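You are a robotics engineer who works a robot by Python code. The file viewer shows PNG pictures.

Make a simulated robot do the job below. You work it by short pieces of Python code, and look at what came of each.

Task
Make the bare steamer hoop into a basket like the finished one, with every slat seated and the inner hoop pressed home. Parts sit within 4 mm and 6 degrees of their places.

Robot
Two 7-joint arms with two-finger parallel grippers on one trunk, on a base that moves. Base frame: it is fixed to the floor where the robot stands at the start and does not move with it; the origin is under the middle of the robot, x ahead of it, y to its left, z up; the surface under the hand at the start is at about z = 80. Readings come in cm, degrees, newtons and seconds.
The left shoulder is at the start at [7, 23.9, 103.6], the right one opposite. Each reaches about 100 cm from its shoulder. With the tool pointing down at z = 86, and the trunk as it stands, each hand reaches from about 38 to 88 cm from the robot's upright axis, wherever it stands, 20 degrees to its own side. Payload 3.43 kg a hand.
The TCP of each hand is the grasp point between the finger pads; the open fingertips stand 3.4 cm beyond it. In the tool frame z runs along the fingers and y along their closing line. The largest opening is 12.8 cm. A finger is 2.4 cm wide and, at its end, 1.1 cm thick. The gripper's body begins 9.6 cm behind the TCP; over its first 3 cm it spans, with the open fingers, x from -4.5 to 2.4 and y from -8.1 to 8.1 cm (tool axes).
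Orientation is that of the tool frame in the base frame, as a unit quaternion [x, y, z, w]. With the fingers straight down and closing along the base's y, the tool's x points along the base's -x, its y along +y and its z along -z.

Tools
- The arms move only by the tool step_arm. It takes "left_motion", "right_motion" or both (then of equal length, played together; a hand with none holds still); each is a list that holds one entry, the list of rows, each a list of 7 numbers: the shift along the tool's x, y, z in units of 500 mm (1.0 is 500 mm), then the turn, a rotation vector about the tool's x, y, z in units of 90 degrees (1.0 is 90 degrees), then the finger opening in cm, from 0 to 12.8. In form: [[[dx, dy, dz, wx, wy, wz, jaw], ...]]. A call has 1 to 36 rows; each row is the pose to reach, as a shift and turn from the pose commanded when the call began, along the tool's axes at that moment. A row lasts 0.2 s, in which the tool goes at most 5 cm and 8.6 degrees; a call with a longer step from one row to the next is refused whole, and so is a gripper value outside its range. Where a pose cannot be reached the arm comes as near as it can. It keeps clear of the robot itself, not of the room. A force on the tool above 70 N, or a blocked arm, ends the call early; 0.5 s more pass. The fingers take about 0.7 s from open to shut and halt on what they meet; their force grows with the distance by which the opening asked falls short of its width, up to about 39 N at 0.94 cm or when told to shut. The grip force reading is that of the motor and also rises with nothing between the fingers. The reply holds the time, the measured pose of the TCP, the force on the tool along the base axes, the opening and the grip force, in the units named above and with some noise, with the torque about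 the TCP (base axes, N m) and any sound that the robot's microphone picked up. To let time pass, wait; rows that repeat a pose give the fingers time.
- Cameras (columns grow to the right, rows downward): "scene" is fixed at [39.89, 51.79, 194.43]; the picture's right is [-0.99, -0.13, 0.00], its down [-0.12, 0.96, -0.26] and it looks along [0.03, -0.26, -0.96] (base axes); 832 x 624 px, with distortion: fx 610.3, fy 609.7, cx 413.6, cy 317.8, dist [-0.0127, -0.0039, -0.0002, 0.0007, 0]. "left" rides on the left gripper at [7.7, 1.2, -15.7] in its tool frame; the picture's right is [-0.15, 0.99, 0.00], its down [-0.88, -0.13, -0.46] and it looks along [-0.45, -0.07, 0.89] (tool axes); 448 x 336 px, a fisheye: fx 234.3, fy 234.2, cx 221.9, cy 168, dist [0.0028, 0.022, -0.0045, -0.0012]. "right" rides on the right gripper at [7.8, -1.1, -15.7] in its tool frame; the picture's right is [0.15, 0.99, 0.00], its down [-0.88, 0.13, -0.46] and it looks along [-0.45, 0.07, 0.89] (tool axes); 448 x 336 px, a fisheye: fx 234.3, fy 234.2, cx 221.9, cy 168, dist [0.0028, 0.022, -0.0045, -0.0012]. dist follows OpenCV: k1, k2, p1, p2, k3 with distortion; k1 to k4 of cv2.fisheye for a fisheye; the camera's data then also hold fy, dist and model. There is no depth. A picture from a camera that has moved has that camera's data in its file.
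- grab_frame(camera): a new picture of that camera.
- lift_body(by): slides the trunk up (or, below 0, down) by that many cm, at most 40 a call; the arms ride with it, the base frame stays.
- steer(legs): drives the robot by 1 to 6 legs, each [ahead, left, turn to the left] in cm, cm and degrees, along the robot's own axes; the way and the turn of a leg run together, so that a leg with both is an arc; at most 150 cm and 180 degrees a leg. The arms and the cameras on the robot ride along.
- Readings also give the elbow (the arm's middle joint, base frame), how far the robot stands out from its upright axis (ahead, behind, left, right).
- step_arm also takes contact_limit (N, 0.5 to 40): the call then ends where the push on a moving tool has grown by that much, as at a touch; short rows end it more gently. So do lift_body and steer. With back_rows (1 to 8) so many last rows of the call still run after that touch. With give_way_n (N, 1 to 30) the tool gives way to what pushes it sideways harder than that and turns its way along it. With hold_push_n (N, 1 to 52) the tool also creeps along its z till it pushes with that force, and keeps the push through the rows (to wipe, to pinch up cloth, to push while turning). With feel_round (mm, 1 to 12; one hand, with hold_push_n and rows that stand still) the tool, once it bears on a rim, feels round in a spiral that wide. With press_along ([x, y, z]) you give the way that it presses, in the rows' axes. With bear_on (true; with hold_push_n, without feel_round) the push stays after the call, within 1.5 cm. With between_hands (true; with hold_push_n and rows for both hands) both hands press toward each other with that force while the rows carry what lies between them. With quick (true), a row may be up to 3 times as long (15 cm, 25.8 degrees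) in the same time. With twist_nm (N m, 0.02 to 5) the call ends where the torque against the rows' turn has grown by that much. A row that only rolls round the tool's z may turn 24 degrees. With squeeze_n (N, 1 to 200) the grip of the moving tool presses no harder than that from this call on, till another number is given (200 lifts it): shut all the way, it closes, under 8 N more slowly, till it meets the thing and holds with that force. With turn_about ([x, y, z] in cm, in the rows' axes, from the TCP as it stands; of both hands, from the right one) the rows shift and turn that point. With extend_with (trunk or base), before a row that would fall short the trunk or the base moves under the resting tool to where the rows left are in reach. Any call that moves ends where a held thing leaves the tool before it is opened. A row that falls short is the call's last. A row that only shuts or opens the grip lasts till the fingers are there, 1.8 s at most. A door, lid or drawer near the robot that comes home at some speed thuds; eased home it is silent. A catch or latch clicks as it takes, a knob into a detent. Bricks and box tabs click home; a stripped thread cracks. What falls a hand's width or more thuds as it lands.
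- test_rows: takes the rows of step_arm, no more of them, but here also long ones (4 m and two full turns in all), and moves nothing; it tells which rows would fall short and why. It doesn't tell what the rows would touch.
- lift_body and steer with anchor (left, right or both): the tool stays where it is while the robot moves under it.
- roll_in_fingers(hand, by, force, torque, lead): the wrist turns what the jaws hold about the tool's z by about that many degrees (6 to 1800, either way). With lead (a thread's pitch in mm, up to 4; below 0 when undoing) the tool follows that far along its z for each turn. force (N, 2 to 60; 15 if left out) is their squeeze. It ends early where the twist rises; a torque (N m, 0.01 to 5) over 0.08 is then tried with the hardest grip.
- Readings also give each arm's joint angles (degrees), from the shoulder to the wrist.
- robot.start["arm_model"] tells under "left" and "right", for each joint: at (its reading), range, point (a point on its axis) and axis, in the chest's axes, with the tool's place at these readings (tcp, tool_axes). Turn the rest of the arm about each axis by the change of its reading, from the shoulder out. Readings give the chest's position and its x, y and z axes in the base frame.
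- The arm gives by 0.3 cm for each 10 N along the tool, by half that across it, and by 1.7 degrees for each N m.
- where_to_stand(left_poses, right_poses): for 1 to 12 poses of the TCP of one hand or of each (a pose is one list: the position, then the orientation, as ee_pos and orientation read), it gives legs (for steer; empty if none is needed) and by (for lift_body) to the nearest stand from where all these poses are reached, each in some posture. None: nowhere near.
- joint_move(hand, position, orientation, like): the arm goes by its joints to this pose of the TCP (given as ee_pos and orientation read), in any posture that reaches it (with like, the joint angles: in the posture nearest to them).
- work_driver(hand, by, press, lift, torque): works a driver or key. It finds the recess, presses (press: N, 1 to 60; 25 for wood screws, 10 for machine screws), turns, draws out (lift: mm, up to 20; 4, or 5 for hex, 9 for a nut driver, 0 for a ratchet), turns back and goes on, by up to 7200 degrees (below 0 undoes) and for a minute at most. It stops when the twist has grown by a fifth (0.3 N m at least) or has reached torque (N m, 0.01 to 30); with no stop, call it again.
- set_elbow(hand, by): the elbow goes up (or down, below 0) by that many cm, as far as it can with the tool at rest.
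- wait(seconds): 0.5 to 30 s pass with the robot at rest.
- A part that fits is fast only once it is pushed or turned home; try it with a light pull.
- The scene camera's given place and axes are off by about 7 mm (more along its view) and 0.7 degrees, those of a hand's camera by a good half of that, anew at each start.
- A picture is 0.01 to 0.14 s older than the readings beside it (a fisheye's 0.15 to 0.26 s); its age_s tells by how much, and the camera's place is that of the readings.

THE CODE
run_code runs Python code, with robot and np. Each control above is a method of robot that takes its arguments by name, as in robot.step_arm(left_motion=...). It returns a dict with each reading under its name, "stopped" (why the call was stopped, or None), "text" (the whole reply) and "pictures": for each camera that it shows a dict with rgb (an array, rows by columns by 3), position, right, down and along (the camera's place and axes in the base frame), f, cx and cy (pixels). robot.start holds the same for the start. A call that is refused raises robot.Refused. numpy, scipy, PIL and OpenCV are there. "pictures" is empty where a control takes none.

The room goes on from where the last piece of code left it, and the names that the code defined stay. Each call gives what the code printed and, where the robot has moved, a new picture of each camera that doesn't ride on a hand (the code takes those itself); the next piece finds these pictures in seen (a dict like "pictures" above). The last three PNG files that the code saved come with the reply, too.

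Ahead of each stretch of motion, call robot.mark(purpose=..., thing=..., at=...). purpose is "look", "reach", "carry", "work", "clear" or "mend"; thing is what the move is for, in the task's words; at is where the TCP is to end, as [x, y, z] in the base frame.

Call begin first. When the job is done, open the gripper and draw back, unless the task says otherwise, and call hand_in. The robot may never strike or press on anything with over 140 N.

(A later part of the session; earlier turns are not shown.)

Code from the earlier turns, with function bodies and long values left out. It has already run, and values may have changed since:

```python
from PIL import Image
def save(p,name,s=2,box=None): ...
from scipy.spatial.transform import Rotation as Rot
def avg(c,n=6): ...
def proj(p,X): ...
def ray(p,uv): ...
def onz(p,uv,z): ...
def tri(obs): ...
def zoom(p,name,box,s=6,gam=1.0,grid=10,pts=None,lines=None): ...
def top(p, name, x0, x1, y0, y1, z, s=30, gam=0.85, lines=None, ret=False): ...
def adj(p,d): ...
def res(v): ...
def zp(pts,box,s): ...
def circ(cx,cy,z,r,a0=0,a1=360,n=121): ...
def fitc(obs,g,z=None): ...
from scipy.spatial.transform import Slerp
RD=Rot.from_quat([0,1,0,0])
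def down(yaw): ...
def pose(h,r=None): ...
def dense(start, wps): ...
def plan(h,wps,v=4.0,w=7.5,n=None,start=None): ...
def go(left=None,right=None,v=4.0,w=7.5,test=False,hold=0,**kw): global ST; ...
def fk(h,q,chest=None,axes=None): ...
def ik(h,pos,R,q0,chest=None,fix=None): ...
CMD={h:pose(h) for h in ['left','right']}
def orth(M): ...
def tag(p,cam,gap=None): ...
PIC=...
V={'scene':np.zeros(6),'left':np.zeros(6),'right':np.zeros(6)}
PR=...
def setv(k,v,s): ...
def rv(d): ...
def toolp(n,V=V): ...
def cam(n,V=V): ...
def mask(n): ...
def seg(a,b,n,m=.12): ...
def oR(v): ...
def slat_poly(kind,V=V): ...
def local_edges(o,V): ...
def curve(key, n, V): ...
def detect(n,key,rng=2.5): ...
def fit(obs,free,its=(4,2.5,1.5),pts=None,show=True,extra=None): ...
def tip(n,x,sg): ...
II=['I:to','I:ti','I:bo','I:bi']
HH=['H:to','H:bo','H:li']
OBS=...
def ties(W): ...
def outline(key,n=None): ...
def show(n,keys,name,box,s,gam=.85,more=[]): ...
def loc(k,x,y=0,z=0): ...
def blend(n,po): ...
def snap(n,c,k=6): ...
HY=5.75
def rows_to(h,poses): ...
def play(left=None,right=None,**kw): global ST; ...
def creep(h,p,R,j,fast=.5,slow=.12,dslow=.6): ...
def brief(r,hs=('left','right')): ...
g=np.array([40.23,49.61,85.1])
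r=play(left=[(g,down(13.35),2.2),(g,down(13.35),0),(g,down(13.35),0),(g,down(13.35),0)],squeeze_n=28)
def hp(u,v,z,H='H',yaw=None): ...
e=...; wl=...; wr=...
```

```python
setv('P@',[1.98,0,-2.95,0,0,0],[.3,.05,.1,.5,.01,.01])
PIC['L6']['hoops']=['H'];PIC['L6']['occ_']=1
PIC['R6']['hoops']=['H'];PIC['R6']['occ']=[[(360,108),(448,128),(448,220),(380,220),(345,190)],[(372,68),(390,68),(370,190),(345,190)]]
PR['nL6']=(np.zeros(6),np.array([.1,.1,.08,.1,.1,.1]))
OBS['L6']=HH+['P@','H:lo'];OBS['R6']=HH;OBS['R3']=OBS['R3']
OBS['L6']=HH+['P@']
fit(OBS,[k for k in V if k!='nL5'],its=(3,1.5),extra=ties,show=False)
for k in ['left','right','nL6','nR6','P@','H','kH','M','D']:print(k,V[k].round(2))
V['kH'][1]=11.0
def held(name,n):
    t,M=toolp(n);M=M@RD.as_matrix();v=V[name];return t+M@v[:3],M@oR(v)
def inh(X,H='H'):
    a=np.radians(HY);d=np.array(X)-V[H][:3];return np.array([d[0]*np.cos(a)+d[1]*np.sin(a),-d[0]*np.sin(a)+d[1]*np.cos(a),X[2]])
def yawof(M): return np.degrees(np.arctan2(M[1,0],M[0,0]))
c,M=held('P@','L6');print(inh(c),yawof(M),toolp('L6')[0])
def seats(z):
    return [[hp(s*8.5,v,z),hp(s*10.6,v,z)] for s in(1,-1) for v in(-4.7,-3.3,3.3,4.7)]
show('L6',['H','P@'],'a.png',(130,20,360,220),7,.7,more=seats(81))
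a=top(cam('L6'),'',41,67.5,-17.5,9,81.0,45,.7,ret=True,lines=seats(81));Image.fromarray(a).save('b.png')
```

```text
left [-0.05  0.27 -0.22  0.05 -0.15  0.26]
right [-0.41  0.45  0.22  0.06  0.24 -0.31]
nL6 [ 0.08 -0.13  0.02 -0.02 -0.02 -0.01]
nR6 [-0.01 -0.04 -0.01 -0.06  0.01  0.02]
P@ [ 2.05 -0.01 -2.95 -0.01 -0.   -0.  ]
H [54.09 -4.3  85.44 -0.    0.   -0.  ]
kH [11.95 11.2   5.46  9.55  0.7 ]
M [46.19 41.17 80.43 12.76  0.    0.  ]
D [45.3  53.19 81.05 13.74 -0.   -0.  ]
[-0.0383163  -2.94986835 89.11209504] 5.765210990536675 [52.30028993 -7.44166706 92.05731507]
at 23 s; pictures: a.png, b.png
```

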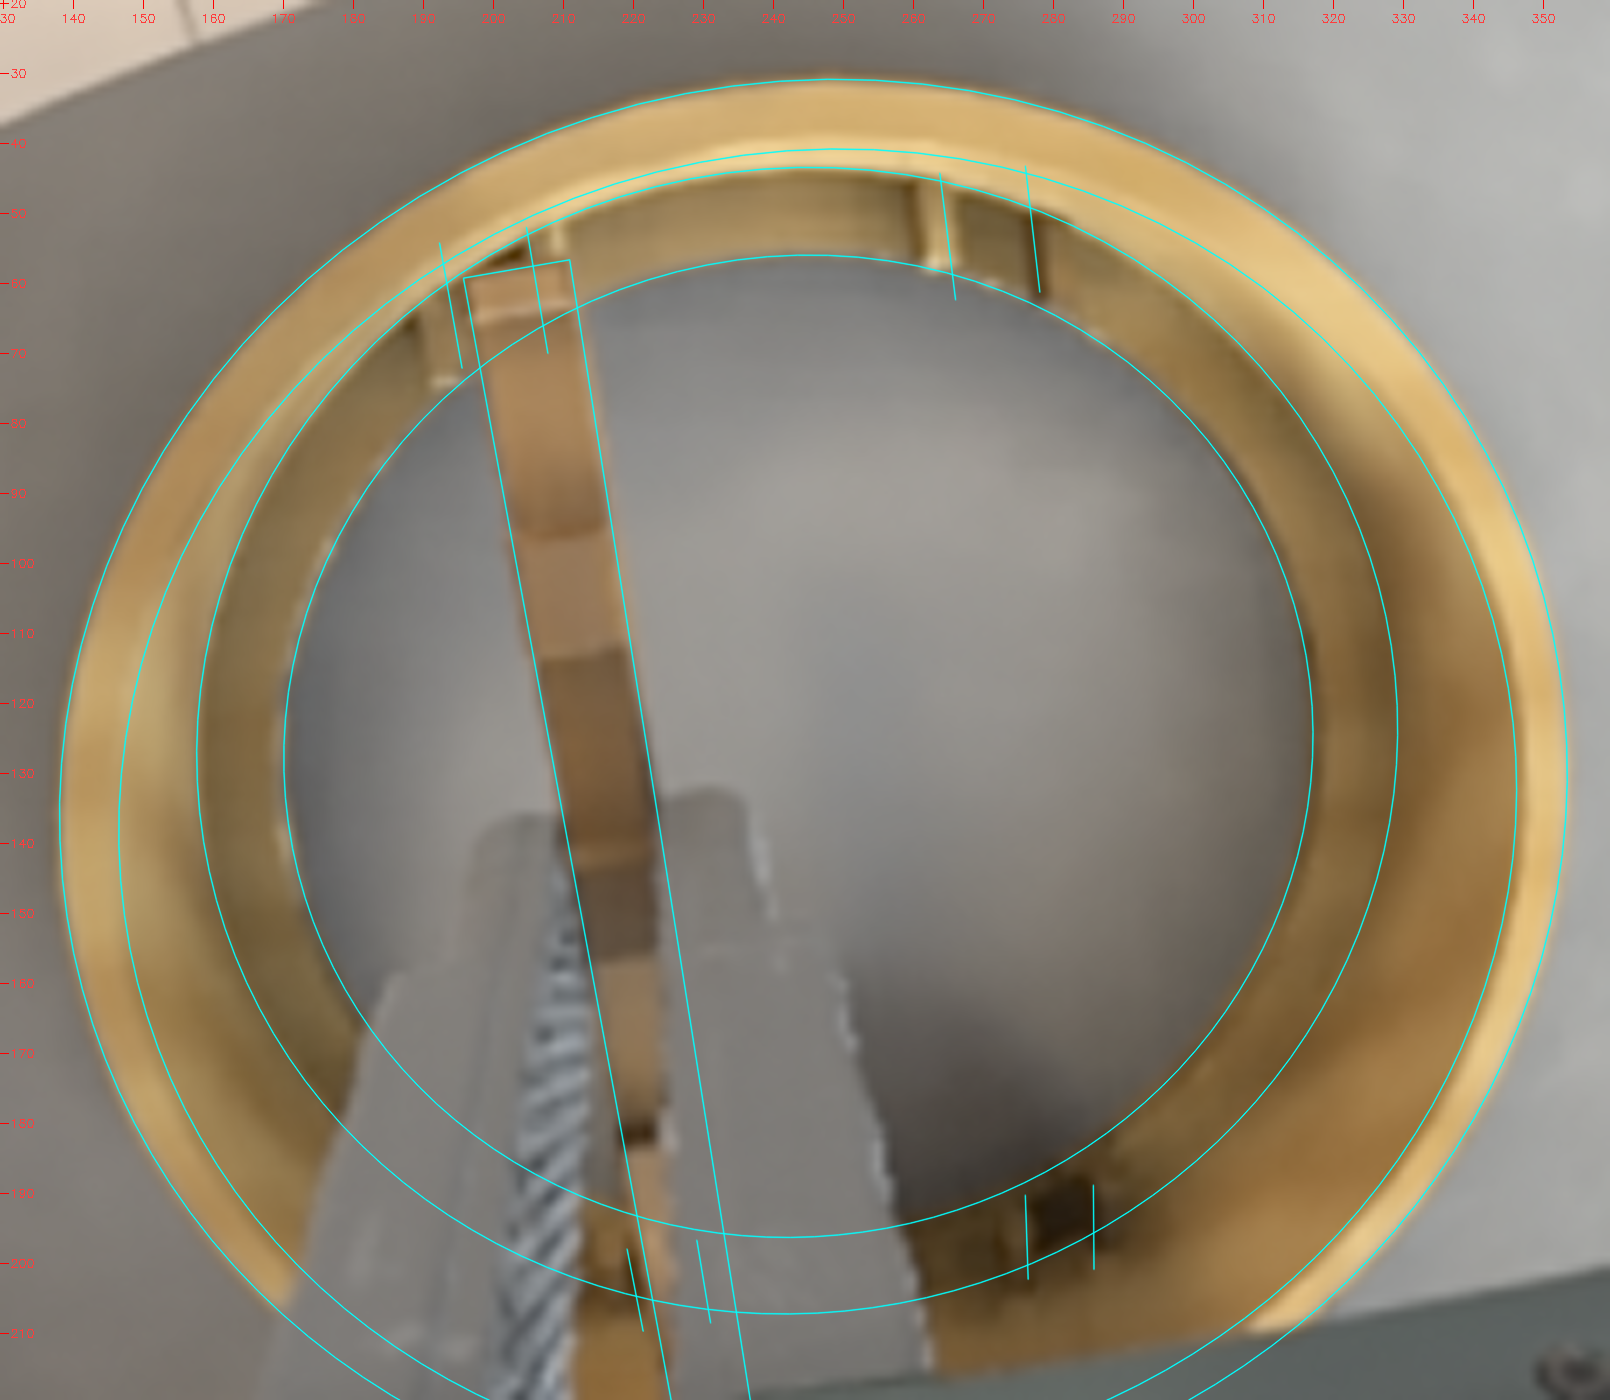

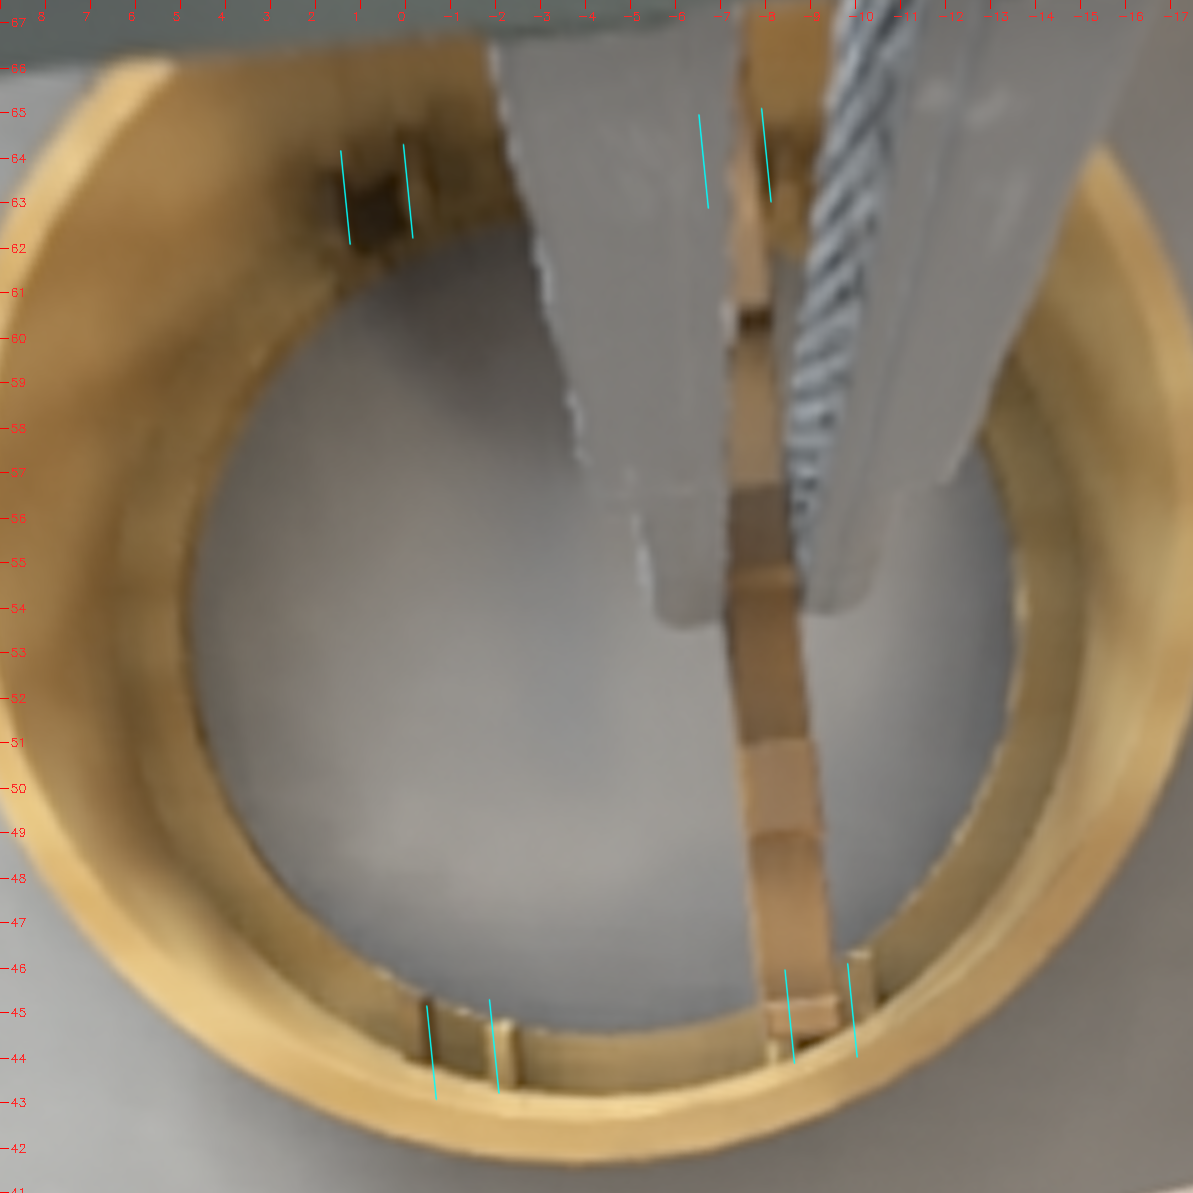

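```python
def sync(n,a=1.0):
    h=PIC[n]['cam'];t,M=toolp(n);p,R=CMD[h]
    CMD[h]=(p+(t-p)*a,Slerp([0,1],Rot.concatenate([R,Rot.from_matrix(M)]))(.5*a))
sync('L6')
Rr=down(HY);u=-2.05
ps=[(hp(u,v,z),Rr,0) for v,z in[(-3,91.5),(-3,91),(-3,90.5),(-3.05,90),(-3.15,89.5),(-3.3,89),(-3.5,88.5),(-3.7,88),(-3.85,87.5),(-3.96,87),(-3.96,86.6),(-3.96,86.3)]]+[(hp(u,-3.96,z),Rr,0) for z in np.arange(86.1,84.75,-.12)]
r=play(left=ps,contact_limit=3)
snap('L7','left');snap('R7','right')
show('L7','','a.png',(100,0,400,240),5,.7,more=seats(81));show('R7','','b.png',(295,50,435,200),8,.7)
```

```text
t 28.9 stopped: stopped in row 24 (left hand): the force on the tool changed by as much as was asked; the commanded pose now lies on the row's line, as far along as the tool got
  left [52.49 -8.38 85.09] cmd [52.49 -8.38 85.09] ypr [5.73 0.11 0.12] F [0.0, 0.4, 0.2] M [0.04, 0.04, -0.03] gap 1.14 grip 25.2 q [ 97.   4. -92.  80.  97. -90.  82.]
   stopped in row 24 (left hand) the force on the tool changed by as much as was asked; the commanded pose now lies on the row's line, as far along as the tool got
at 29 s; pictures: scene, a.png, b.png
```

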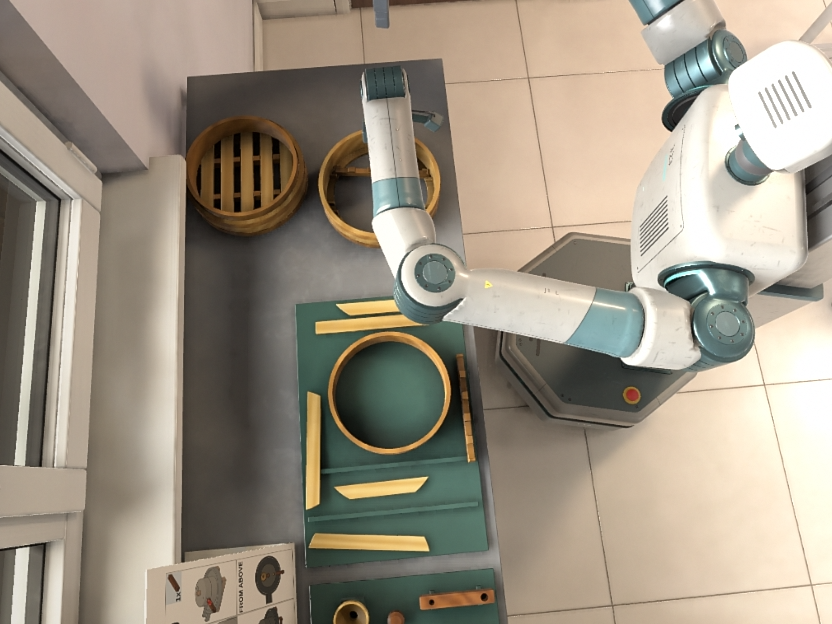

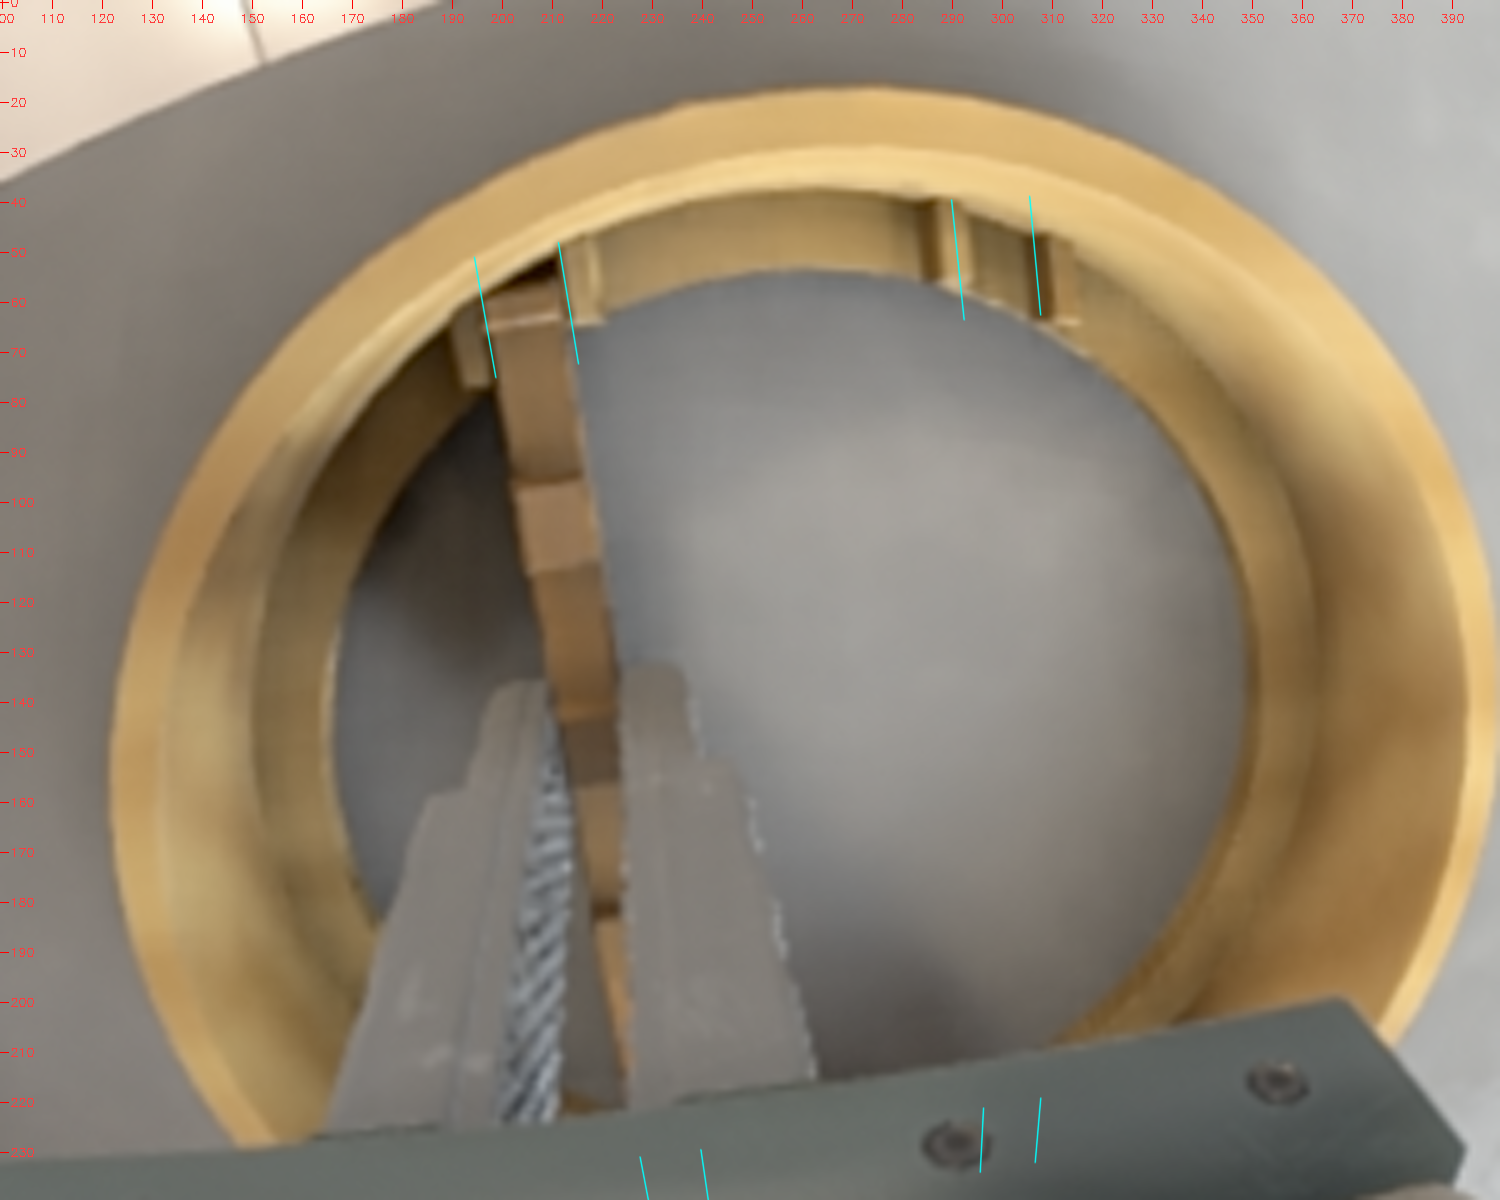

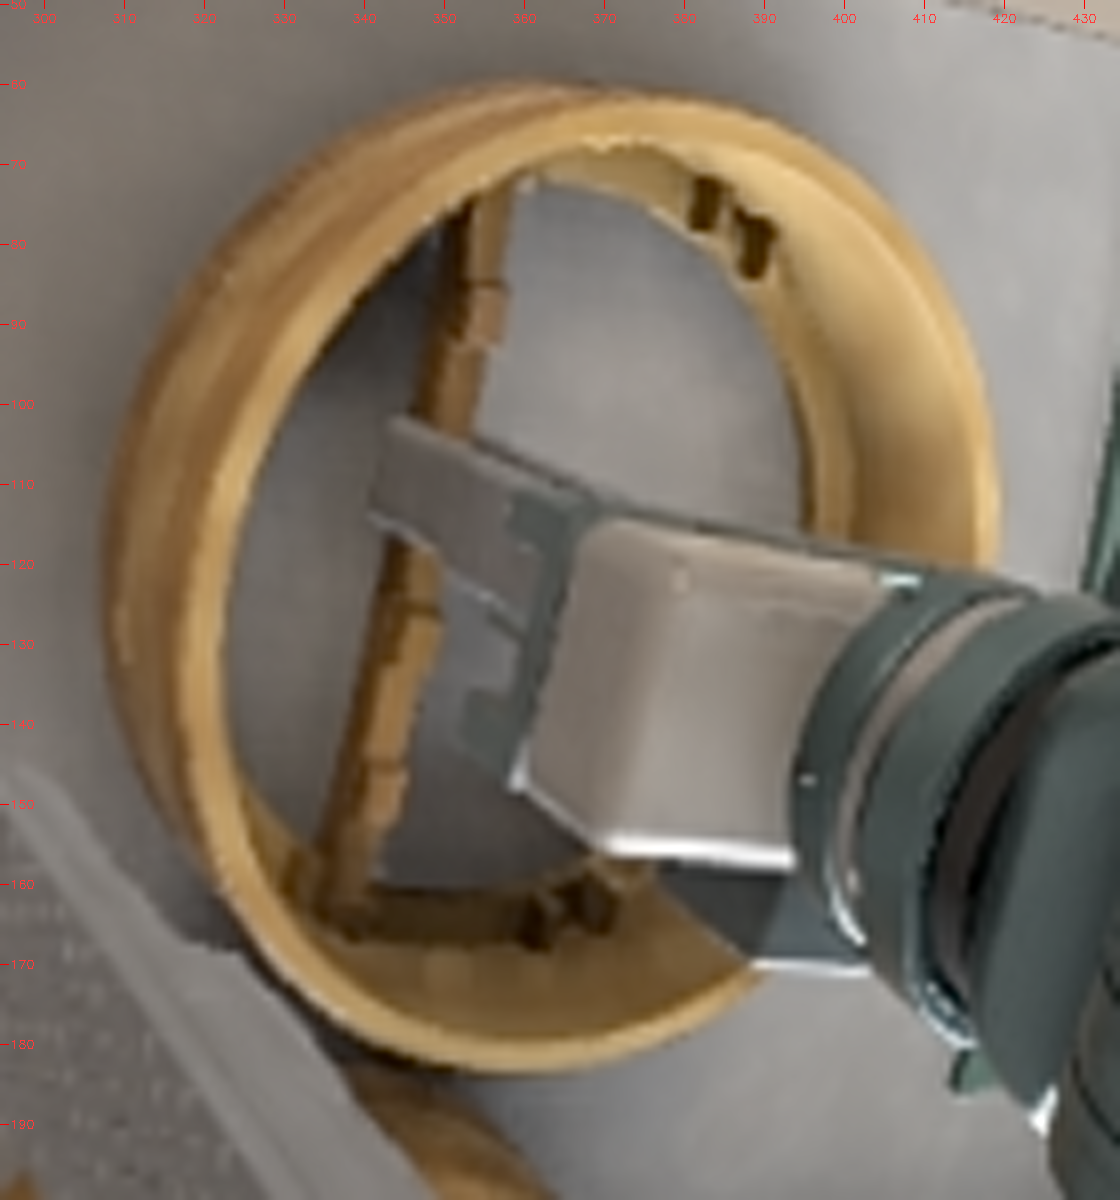

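```python
PIC['L7']['hoops']=['H'];PR['nL7']=PR['nL6']
fit({'L7':HH+['P@']},['nL7'],its=(3,1.5));c,M=held('P@','L7');print(inh(c),yawof(M))
sync('L7',.7);p,R=CMD['left']
robot.mark(purpose='clear',thing='first cross rib',at=list(p+[0,0,8]))
play(left=[(p,R,2.2),(p,R,2.2),(p+[0,0,1.2],R,2.2)])
def toolR(k,flip=False): return Rot.from_matrix(oR(V[k]))*Rot.from_euler('z',180*flip,degrees=True)*RD
V['Q'][4]=-2.4
RQ=toolR('Q',True);gQ=loc('Q',1.9);gQ=gQ+RQ.apply([0,0,-1])*(85.1-gQ[2]);hv=gQ+RQ.apply([0,0,-4.5])
wl=[(p+[0,0,6],R,2.2),(p+[-1.5,5,10],down(-3),2.2),([35,28,95],down(-68),2.2),(hv+[0.2,-1,3],RQ,2.2),(hv,RQ,2.2)]
robot.mark(purpose='reach',thing='second cross rib',at=list(gQ))
def ok(left=None,right=None,v=4.0,w=7.5):
    W={h:x for h,x in (('left',left),('right',right)) if x}
    n=max(len(plan(h,x,v,w)) for h,x in W.items())
    t=robot.test_rows(**{h+'_motion':[plan(h,x,v,w,n)] for h,x in W.items()})['text'];print(n,t);return t.startswith('every row')
if ok(wl):
    go(left=wl);snap('L8','left');PR['nL8']=PR['nL6']
    show('L8','DQIB','a.png',(100,0,448,240),4)
```

```text
rms 0.52 64
nL7 [ 0.05  0.01 -0.02 -0.   -0.02 -0.  ] +- [0.01 0.01 0.02 0.09 0.1  0.1 ]
[ 0.0575357  -3.99108631 82.14076115] 5.720794639093612
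t 30.3 stopped: None
  left [52.6  -8.43 86.4 ] cmd [52.5  -8.44 86.29] ypr [5.73 0.11 0.12] F [-0.8, 0.3, 0.5] M [-0.01, 0.03, 0.03] gap 2.24 grip 0.0 q [ 98.   4. -91.  80.  98. -91.  82.]
17 every row is in reach
t 35.1 stopped: None
  left [32.35 38.75 89.32] cmd [31.87 38.54 89.59] ypr [-77.82   2.11   0.06] F [-0.1, 0.2, 0.3] M [0.03, -0.02, 0.01] gap 2.24 grip 0.1 q [  92.   74.  -74.  132.  102. -105.  -18.]
at 35 s; pictures: scene, a.png
```

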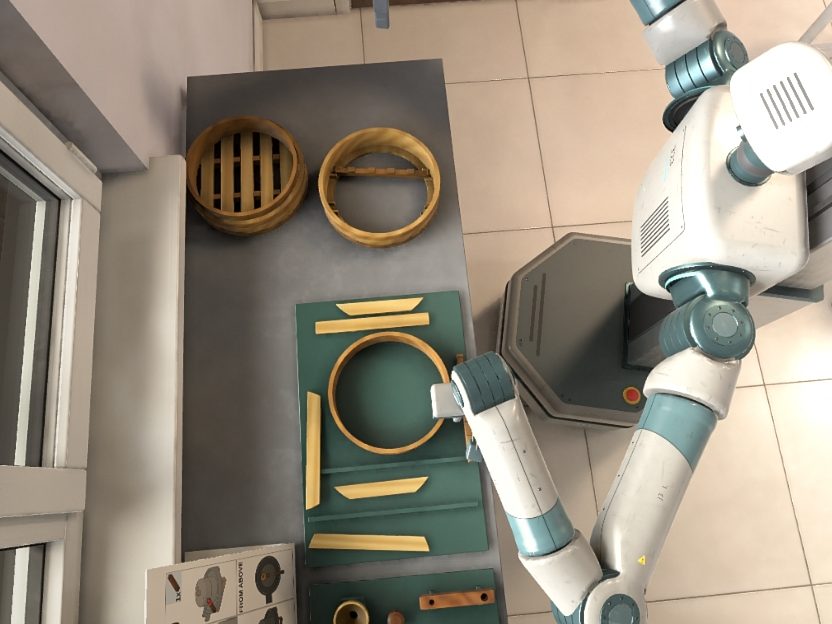

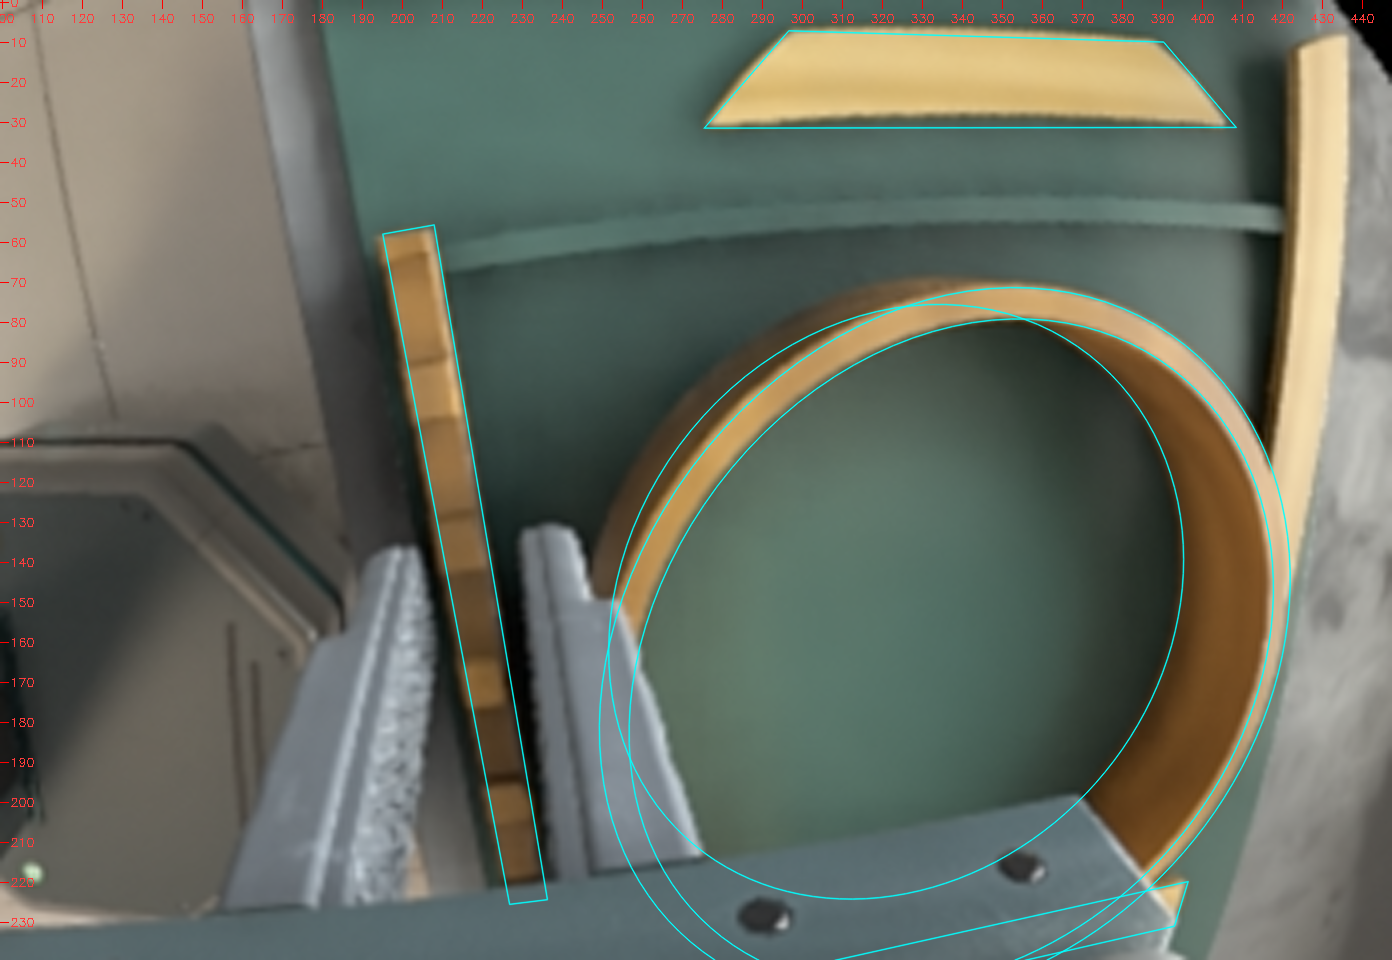

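```python
OBS['L7']=HH+['P@'];OBS['L8']=list('DQMC')+II
PR['kH']=(np.array([12,11.05,5.5,9.6,.5]),np.array([.5,.01,.5,.5,.01]))
fit(OBS,[k for k in V if k[0]!='n' or k[1:] in OBS],its=(2.5,1.5),extra=ties,show=False)
for k in ['left','nL8','Q','C','D','E','A','B','I','H','kH','M','kS','kM','kB','kR']:print(k,V[k].round(2))
sync('L8');print(CMD['left'][0],(CMD['left'][1]*RD.inv()).as_euler('ZYX',degrees=True))
```

```text
left [-0.05  0.28 -0.23  0.05 -0.14  0.27]
nL8 [ 0.1  -0.    0.02  0.01 -0.02  0.02]
Q [ 32.21  36.9   82.85 102.41  -2.62  -0.  ]
C [58.46 47.97 81.63 99.8  -3.1  -0.  ]
D [45.28 53.2  81.07 13.72  0.   -0.  ]
E [ 46.13  62.42  81.07 186.17  -0.    -0.  ]
A [50.5  19.85 81.07 12.44 -0.    0.  ]
B [51.52 23.3  81.07 12.77 -0.    0.  ]
I [46.22 36.3  85.15  0.   -0.   -0.  ]
H [54.07 -4.29 85.48 -0.    0.   -0.  ]
kH [11.94 11.05  5.58  9.57  0.5 ]
M [46.17 41.17 80.45 12.75 -0.    0.  ]
kS [8.69 6.03]
kM [10.59  9.64]
kB [10.87 10.87]
kR [9.86 1.2 ]
[32.3058731  38.6611653  89.34600798] [-77.67084971   2.27611533   0.02741954]
at 35 s; pictures: none, as the robot has not moved
```

```python
V['Q'][4]=-2.5
RQ=toolR('Q',True);gQ=loc('Q',1.9);gQ=gQ+RQ.apply([0,0,-1])*(85.15-gQ[2])
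r=play(left=creep('left',gQ,RQ,2.2,dslow=.3,slow=.3),contact_limit=4)
assert not r['stopped']
r=play(left=[(gQ,RQ,0)]*2,squeeze_n=28)
assert 0.8<r['left_finger_gap']<1.3
e=hp(-1.9,3,91.5)
robot.mark(purpose='carry',thing='second cross rib',at=list(hp(-1.9,4,84.7)))
wl=[(gQ+[0,0,5],RQ,0),(gQ+[1,-2,9],down(-74),0),(e+[-2,4,2.5],down(HY-2),0),(e,down(HY),0)]
if ok(wl):
    go(left=wl);snap('L9','left');PR['nL9']=PR['nL6'];PIC['L9']['hoops']=['H']
    setv('Q@',[1.9,0,-2.45,0,0,0],[.3,.05,.1,.5,.01,.01])
    fit({'L9':HH+['Q@']},['nL9','Q@'],its=(4,2,1.5));c,M=held('Q@','L9');print(inh(c),yawof(M),toolp('L9')[0])
    show('L9',['H','Q@'],'a.png',(70,20,320,230),6,.7,more=seats(81))
```

```text
t 37.4 stopped: stopped in row 9 (left hand): the force on the tool changed by as much as was asked; the commanded pose now lies on the row's line, as far along as the tool got
  left [31.5  38.64 86.07] cmd [31.5  38.64 86.07] ypr [-77.82   2.27   0.08] F [-1.6, -1.4, 0.6] M [-0.03, -0.02, 0.0] gap 2.21 grip 0.0 q [  88.   76.  -75.  135.   98. -101.  -18.]
   stopped in row 9 (left hand) the force on the tool changed by as much as was asked; the commanded pose now lies on the row's line, as far along as the tool got
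Traceback (most recent call last):
  File "code25", line 5, in <module>
    assert not r['stopped']
           ^^^^^^^^^^^^^^^^
AssertionError
at 37 s; pictures: scene
```

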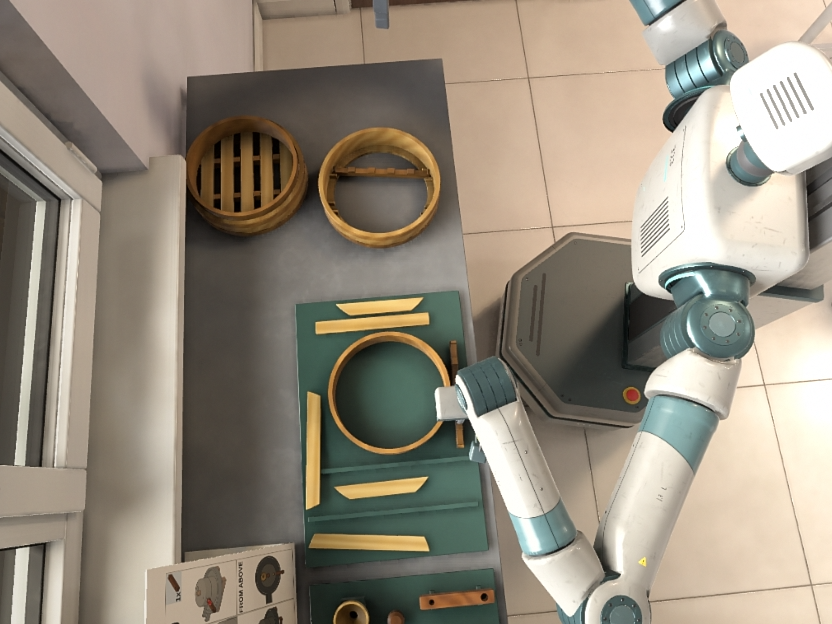

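```python
print(r['text'])
snap('L9','left');PR['nL9']=PR['nL6'];snap('S9','scene')
show('L9','DQI','a.png',(100,0,448,240),4.5,.7);show('S9','ABCDEQI','b.png',(290,280,495,570),5)
```

```text
time_s: 37.4
left_ee_pos: [31.5, 38.64, 86.07]
left_orientation: [0.628, 0.778, 0.013, -0.015]
left_wrist_force: [-1.6, -1.4, 0.6]
left_moment: [-0.03, -0.02, 0.0]
left_finger_gap: 2.21
left_grasp_force: 0.0
left_joint angles: [87.7, 75.6, -75.2, 134.9, 97.6, -101.4, -18.1]
left_elbow: [11.89, 64.67, 103.91]
right_ee_pos: [55.83, -32.76, 106.09]
right_orientation: [0.001, 1.0, 0.0, 0.001]
right_wrist_force: [0.1, -0.2, -0.1]
right_moment: [-0.02, -0.02, -0.04]
right_finger_gap: 12.78
right_grasp_force: 0.0
right_joint angles: [119.0, 41.8, -97.7, 78.5, -71.2, 105.6, -142.2]
right_elbow: [28.06, -50.16, 119.89]
left joints allow a turn about the tool's z of: [150.0, -190.0]
trunk travel left (down, up): [-51.7, 42.3]
robot x, y, heading: [-8.91, 0.27, 0.1]
stands out: [70.2, 29.9, 72.2, 57.8]
chest position: [-8.54, -0.08, 103.54]
chest axes: [[1.0, -0.0001, -0.0035], [0.0001, 1.0, -0.0004], [0.0035, 0.0004, 1.0]]
stopped in row 9 (left hand): the force on the tool changed by as much as was asked; the commanded pose now lies on the row's line, as far along as the tool got
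at 37 s; pictures: a.png, b.png
```

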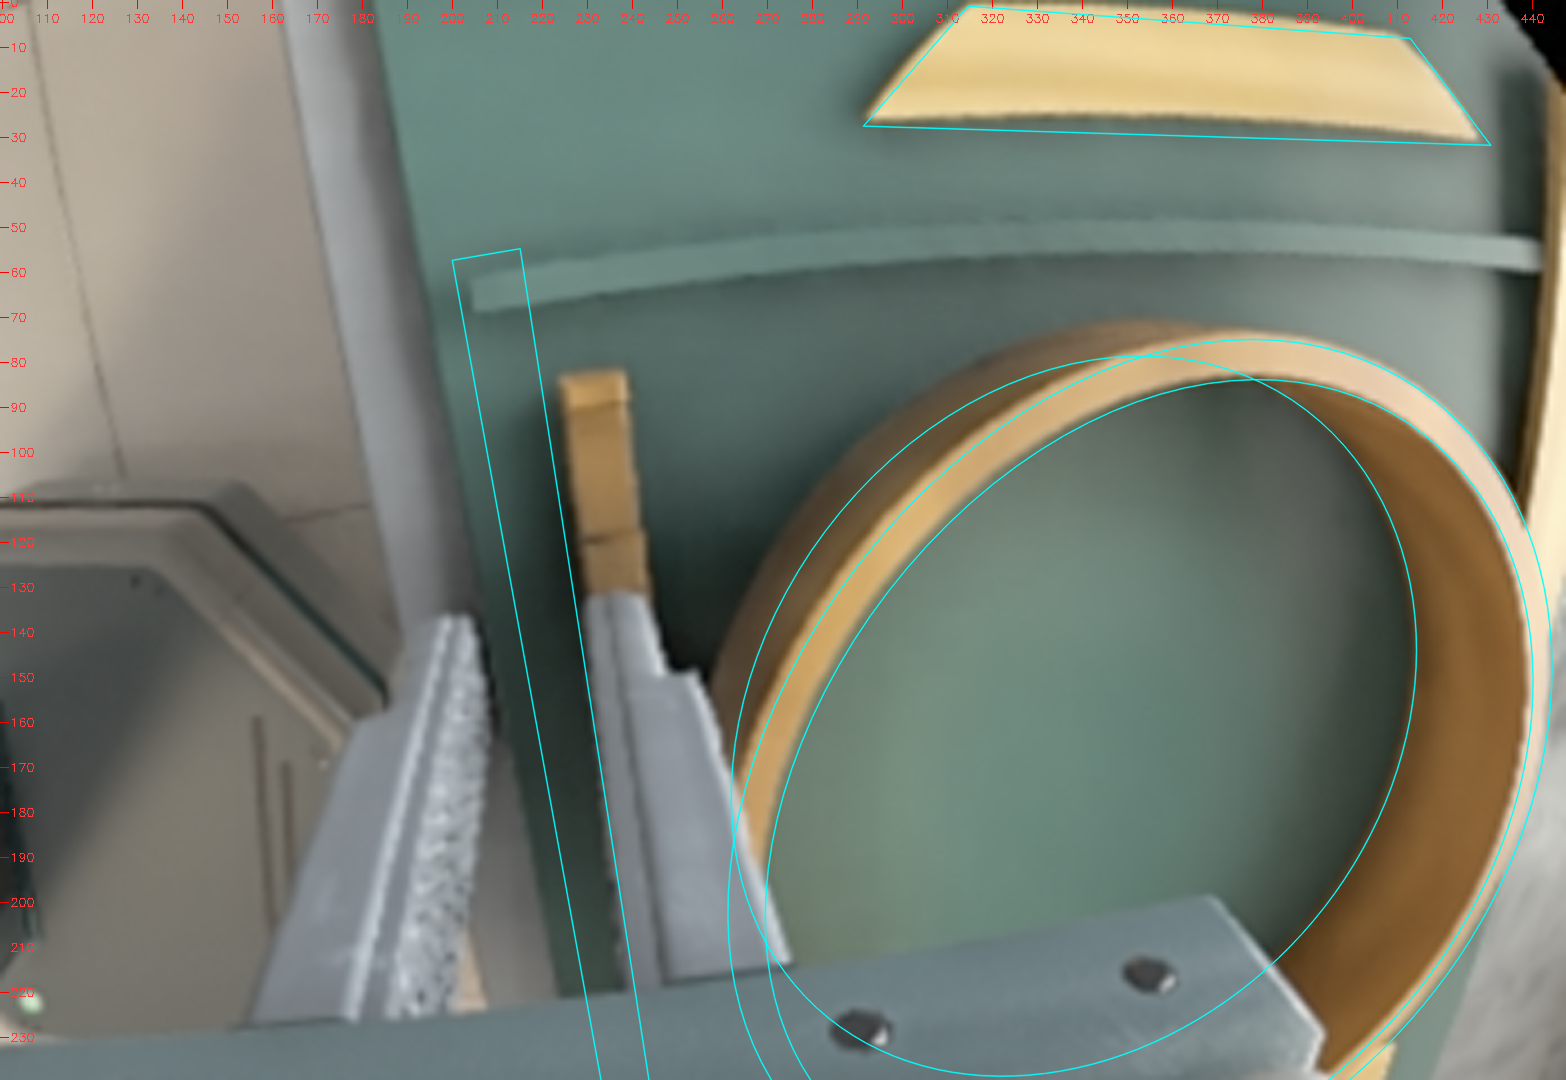

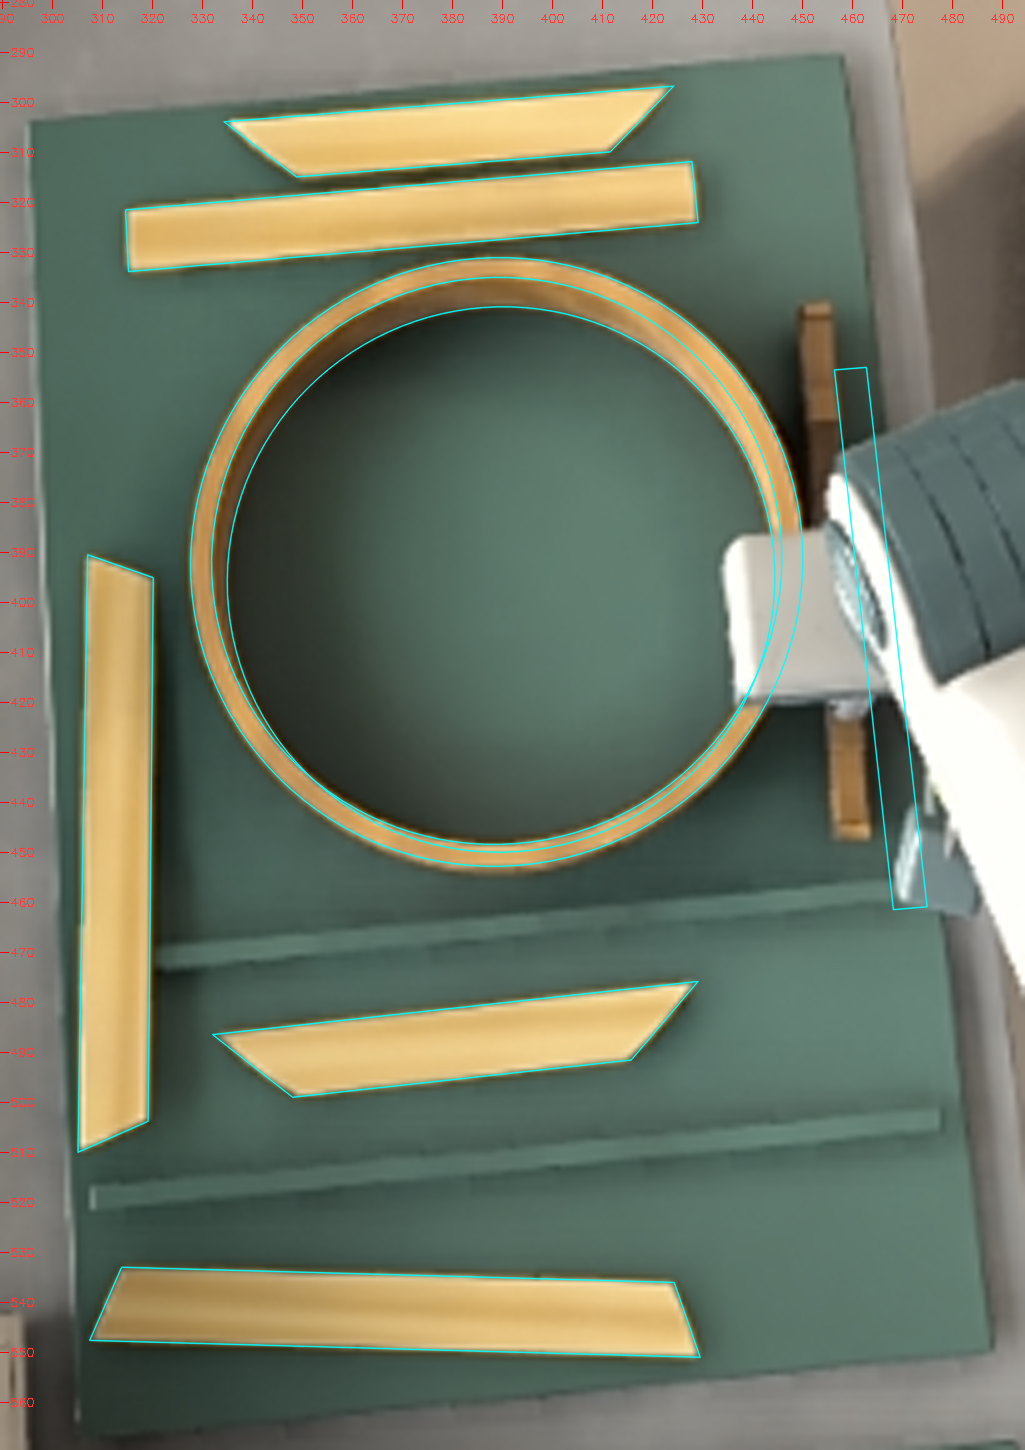

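```python
a,b=onz(cam('S9'),zp([(815,302),(852,838)],(290,280),5),82.2);print(a,b,np.linalg.norm(a-b))
setv('Q2',list((a+b)/2)+[np.degrees(np.arctan2(*(b-a)[[1,0]])),0,0],[1,1,.05,3,.01,.01])
PIC['S9']['occ']=[[(432,384),(448,362),(495,350),(495,430),(432,425)]]
fit({'L9':['D','M','Q2']+II,'S9':['Q2']},['nL9','Q2'],its=(2.5,1.5))
for x in [-7.6,-6.5,-5.7,5.7,6.2,6.5,7.6]:
    print(x,[round(np.linalg.norm(loc('Q2',xx,-.6)[:2]-V['I'][:2])-10.95,2) for xx in (x-1.2,x+1.2)])
print(toolp('L9')[0],oR(V['Q2']).T@(toolp('L9')[0]-V['Q2'][:3]))
show('L9',['Q2','I'],'a.png',(160,40,320,230),6,.7)
```

```text
[35.89620295 24.87930026 82.2       ] [32.30185781 44.31117334 82.2       ] 19.761503189804085
rms 0.41 105
nL9 [ 0.12 -0.06  0.04  0.01 -0.08 -0.02] +- [0.02 0.02 0.03 0.07 0.07 0.07]
Q2 [ 34.08  34.63  82.2  100.69  -0.    -0.  ] +- [0.03 0.05 0.05 0.19 0.01 0.01]
-7.6 [np.float64(3.28), np.float64(2.05)]
-6.5 [np.float64(2.68), np.float64(1.6)]
-5.7 [np.float64(2.28), np.float64(1.32)]
5.7 [np.float64(1.77), np.float64(2.91)]
6.2 [np.float64(1.98), np.float64(3.18)]
6.5 [np.float64(2.11), np.float64(3.36)]
7.6 [np.float64(2.64), np.float64(4.02)]
[31.56842238 38.53638723 86.14453219] [4.29963412 1.73996145 3.94066338]
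at 37 s; pictures: a.png
```

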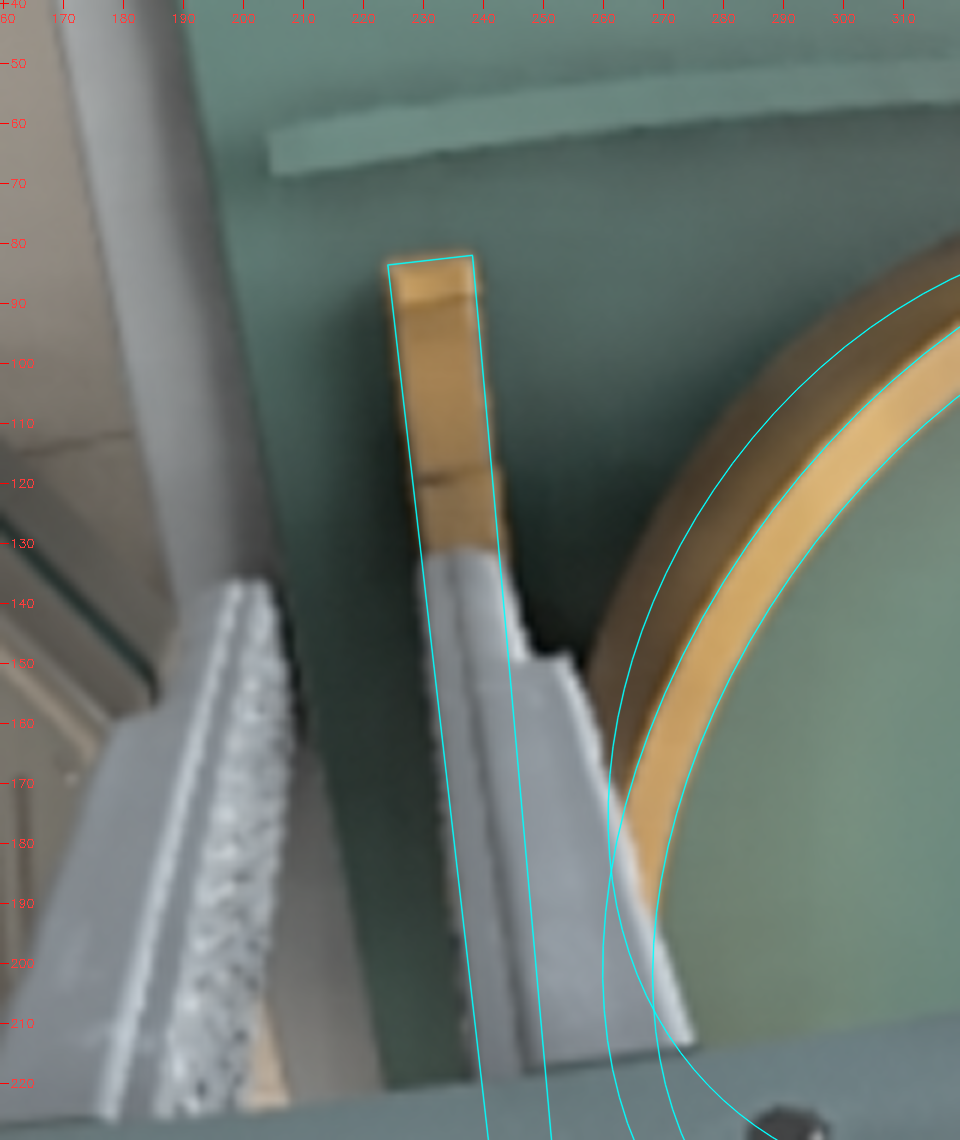

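```python
sync('L9');p,R=CMD['left']
RQ=toolR('Q2',True);gQ=loc('Q2',6.2);gQ[2]=84.8
robot.mark(purpose='mend',thing='second cross rib, which has shifted',at=list(gQ))
up=np.array([0,0,1.])
go(left=[(p+up*.8,R,2.2),((p+gQ)/2*[1,1,0]+up*87.3,RQ,2.2),(gQ+up*2.2,RQ,2.2)],v=1.2)
snap('L10','left');PR['nL10']=PR['nL6']
fit({'L10':['D','M','Q2']+II,'L9':['Q2'],'S9':['Q2']},['nL10','Q2'],its=(3,1.5))
print(oR(V['Q2']).T@(toolp('L10')[0]-V['Q2'][:3]))
show('L10',['Q2','I'],'a.png',(160,40,320,230),6,.7)
```

```text
t 38.8 stopped: None
  left [32.78 40.74 86.85] cmd [32.93 40.73 87.  ] ypr [-79.04   0.1   -0.23] F [-0.3, 0.6, -0.5] M [-0.01, 0.01, 0.03] gap 2.21 grip 0.0 q [  88.   78.  -74.  130.   99. -101.  -26.]
rms 0.51 119
nL10 [ 0.05 -0.26  0.13  0.   -0.02  0.03] +- [0.02 0.02 0.03 0.08 0.07 0.07]
Q2 [ 34.    34.62  82.21 100.21  -0.     0.  ] +- [0.03 0.05 0.05 0.21 0.01 0.01]
[6.01519739 0.14697738 4.86865309]
at 39 s; pictures: scene, a.png
```

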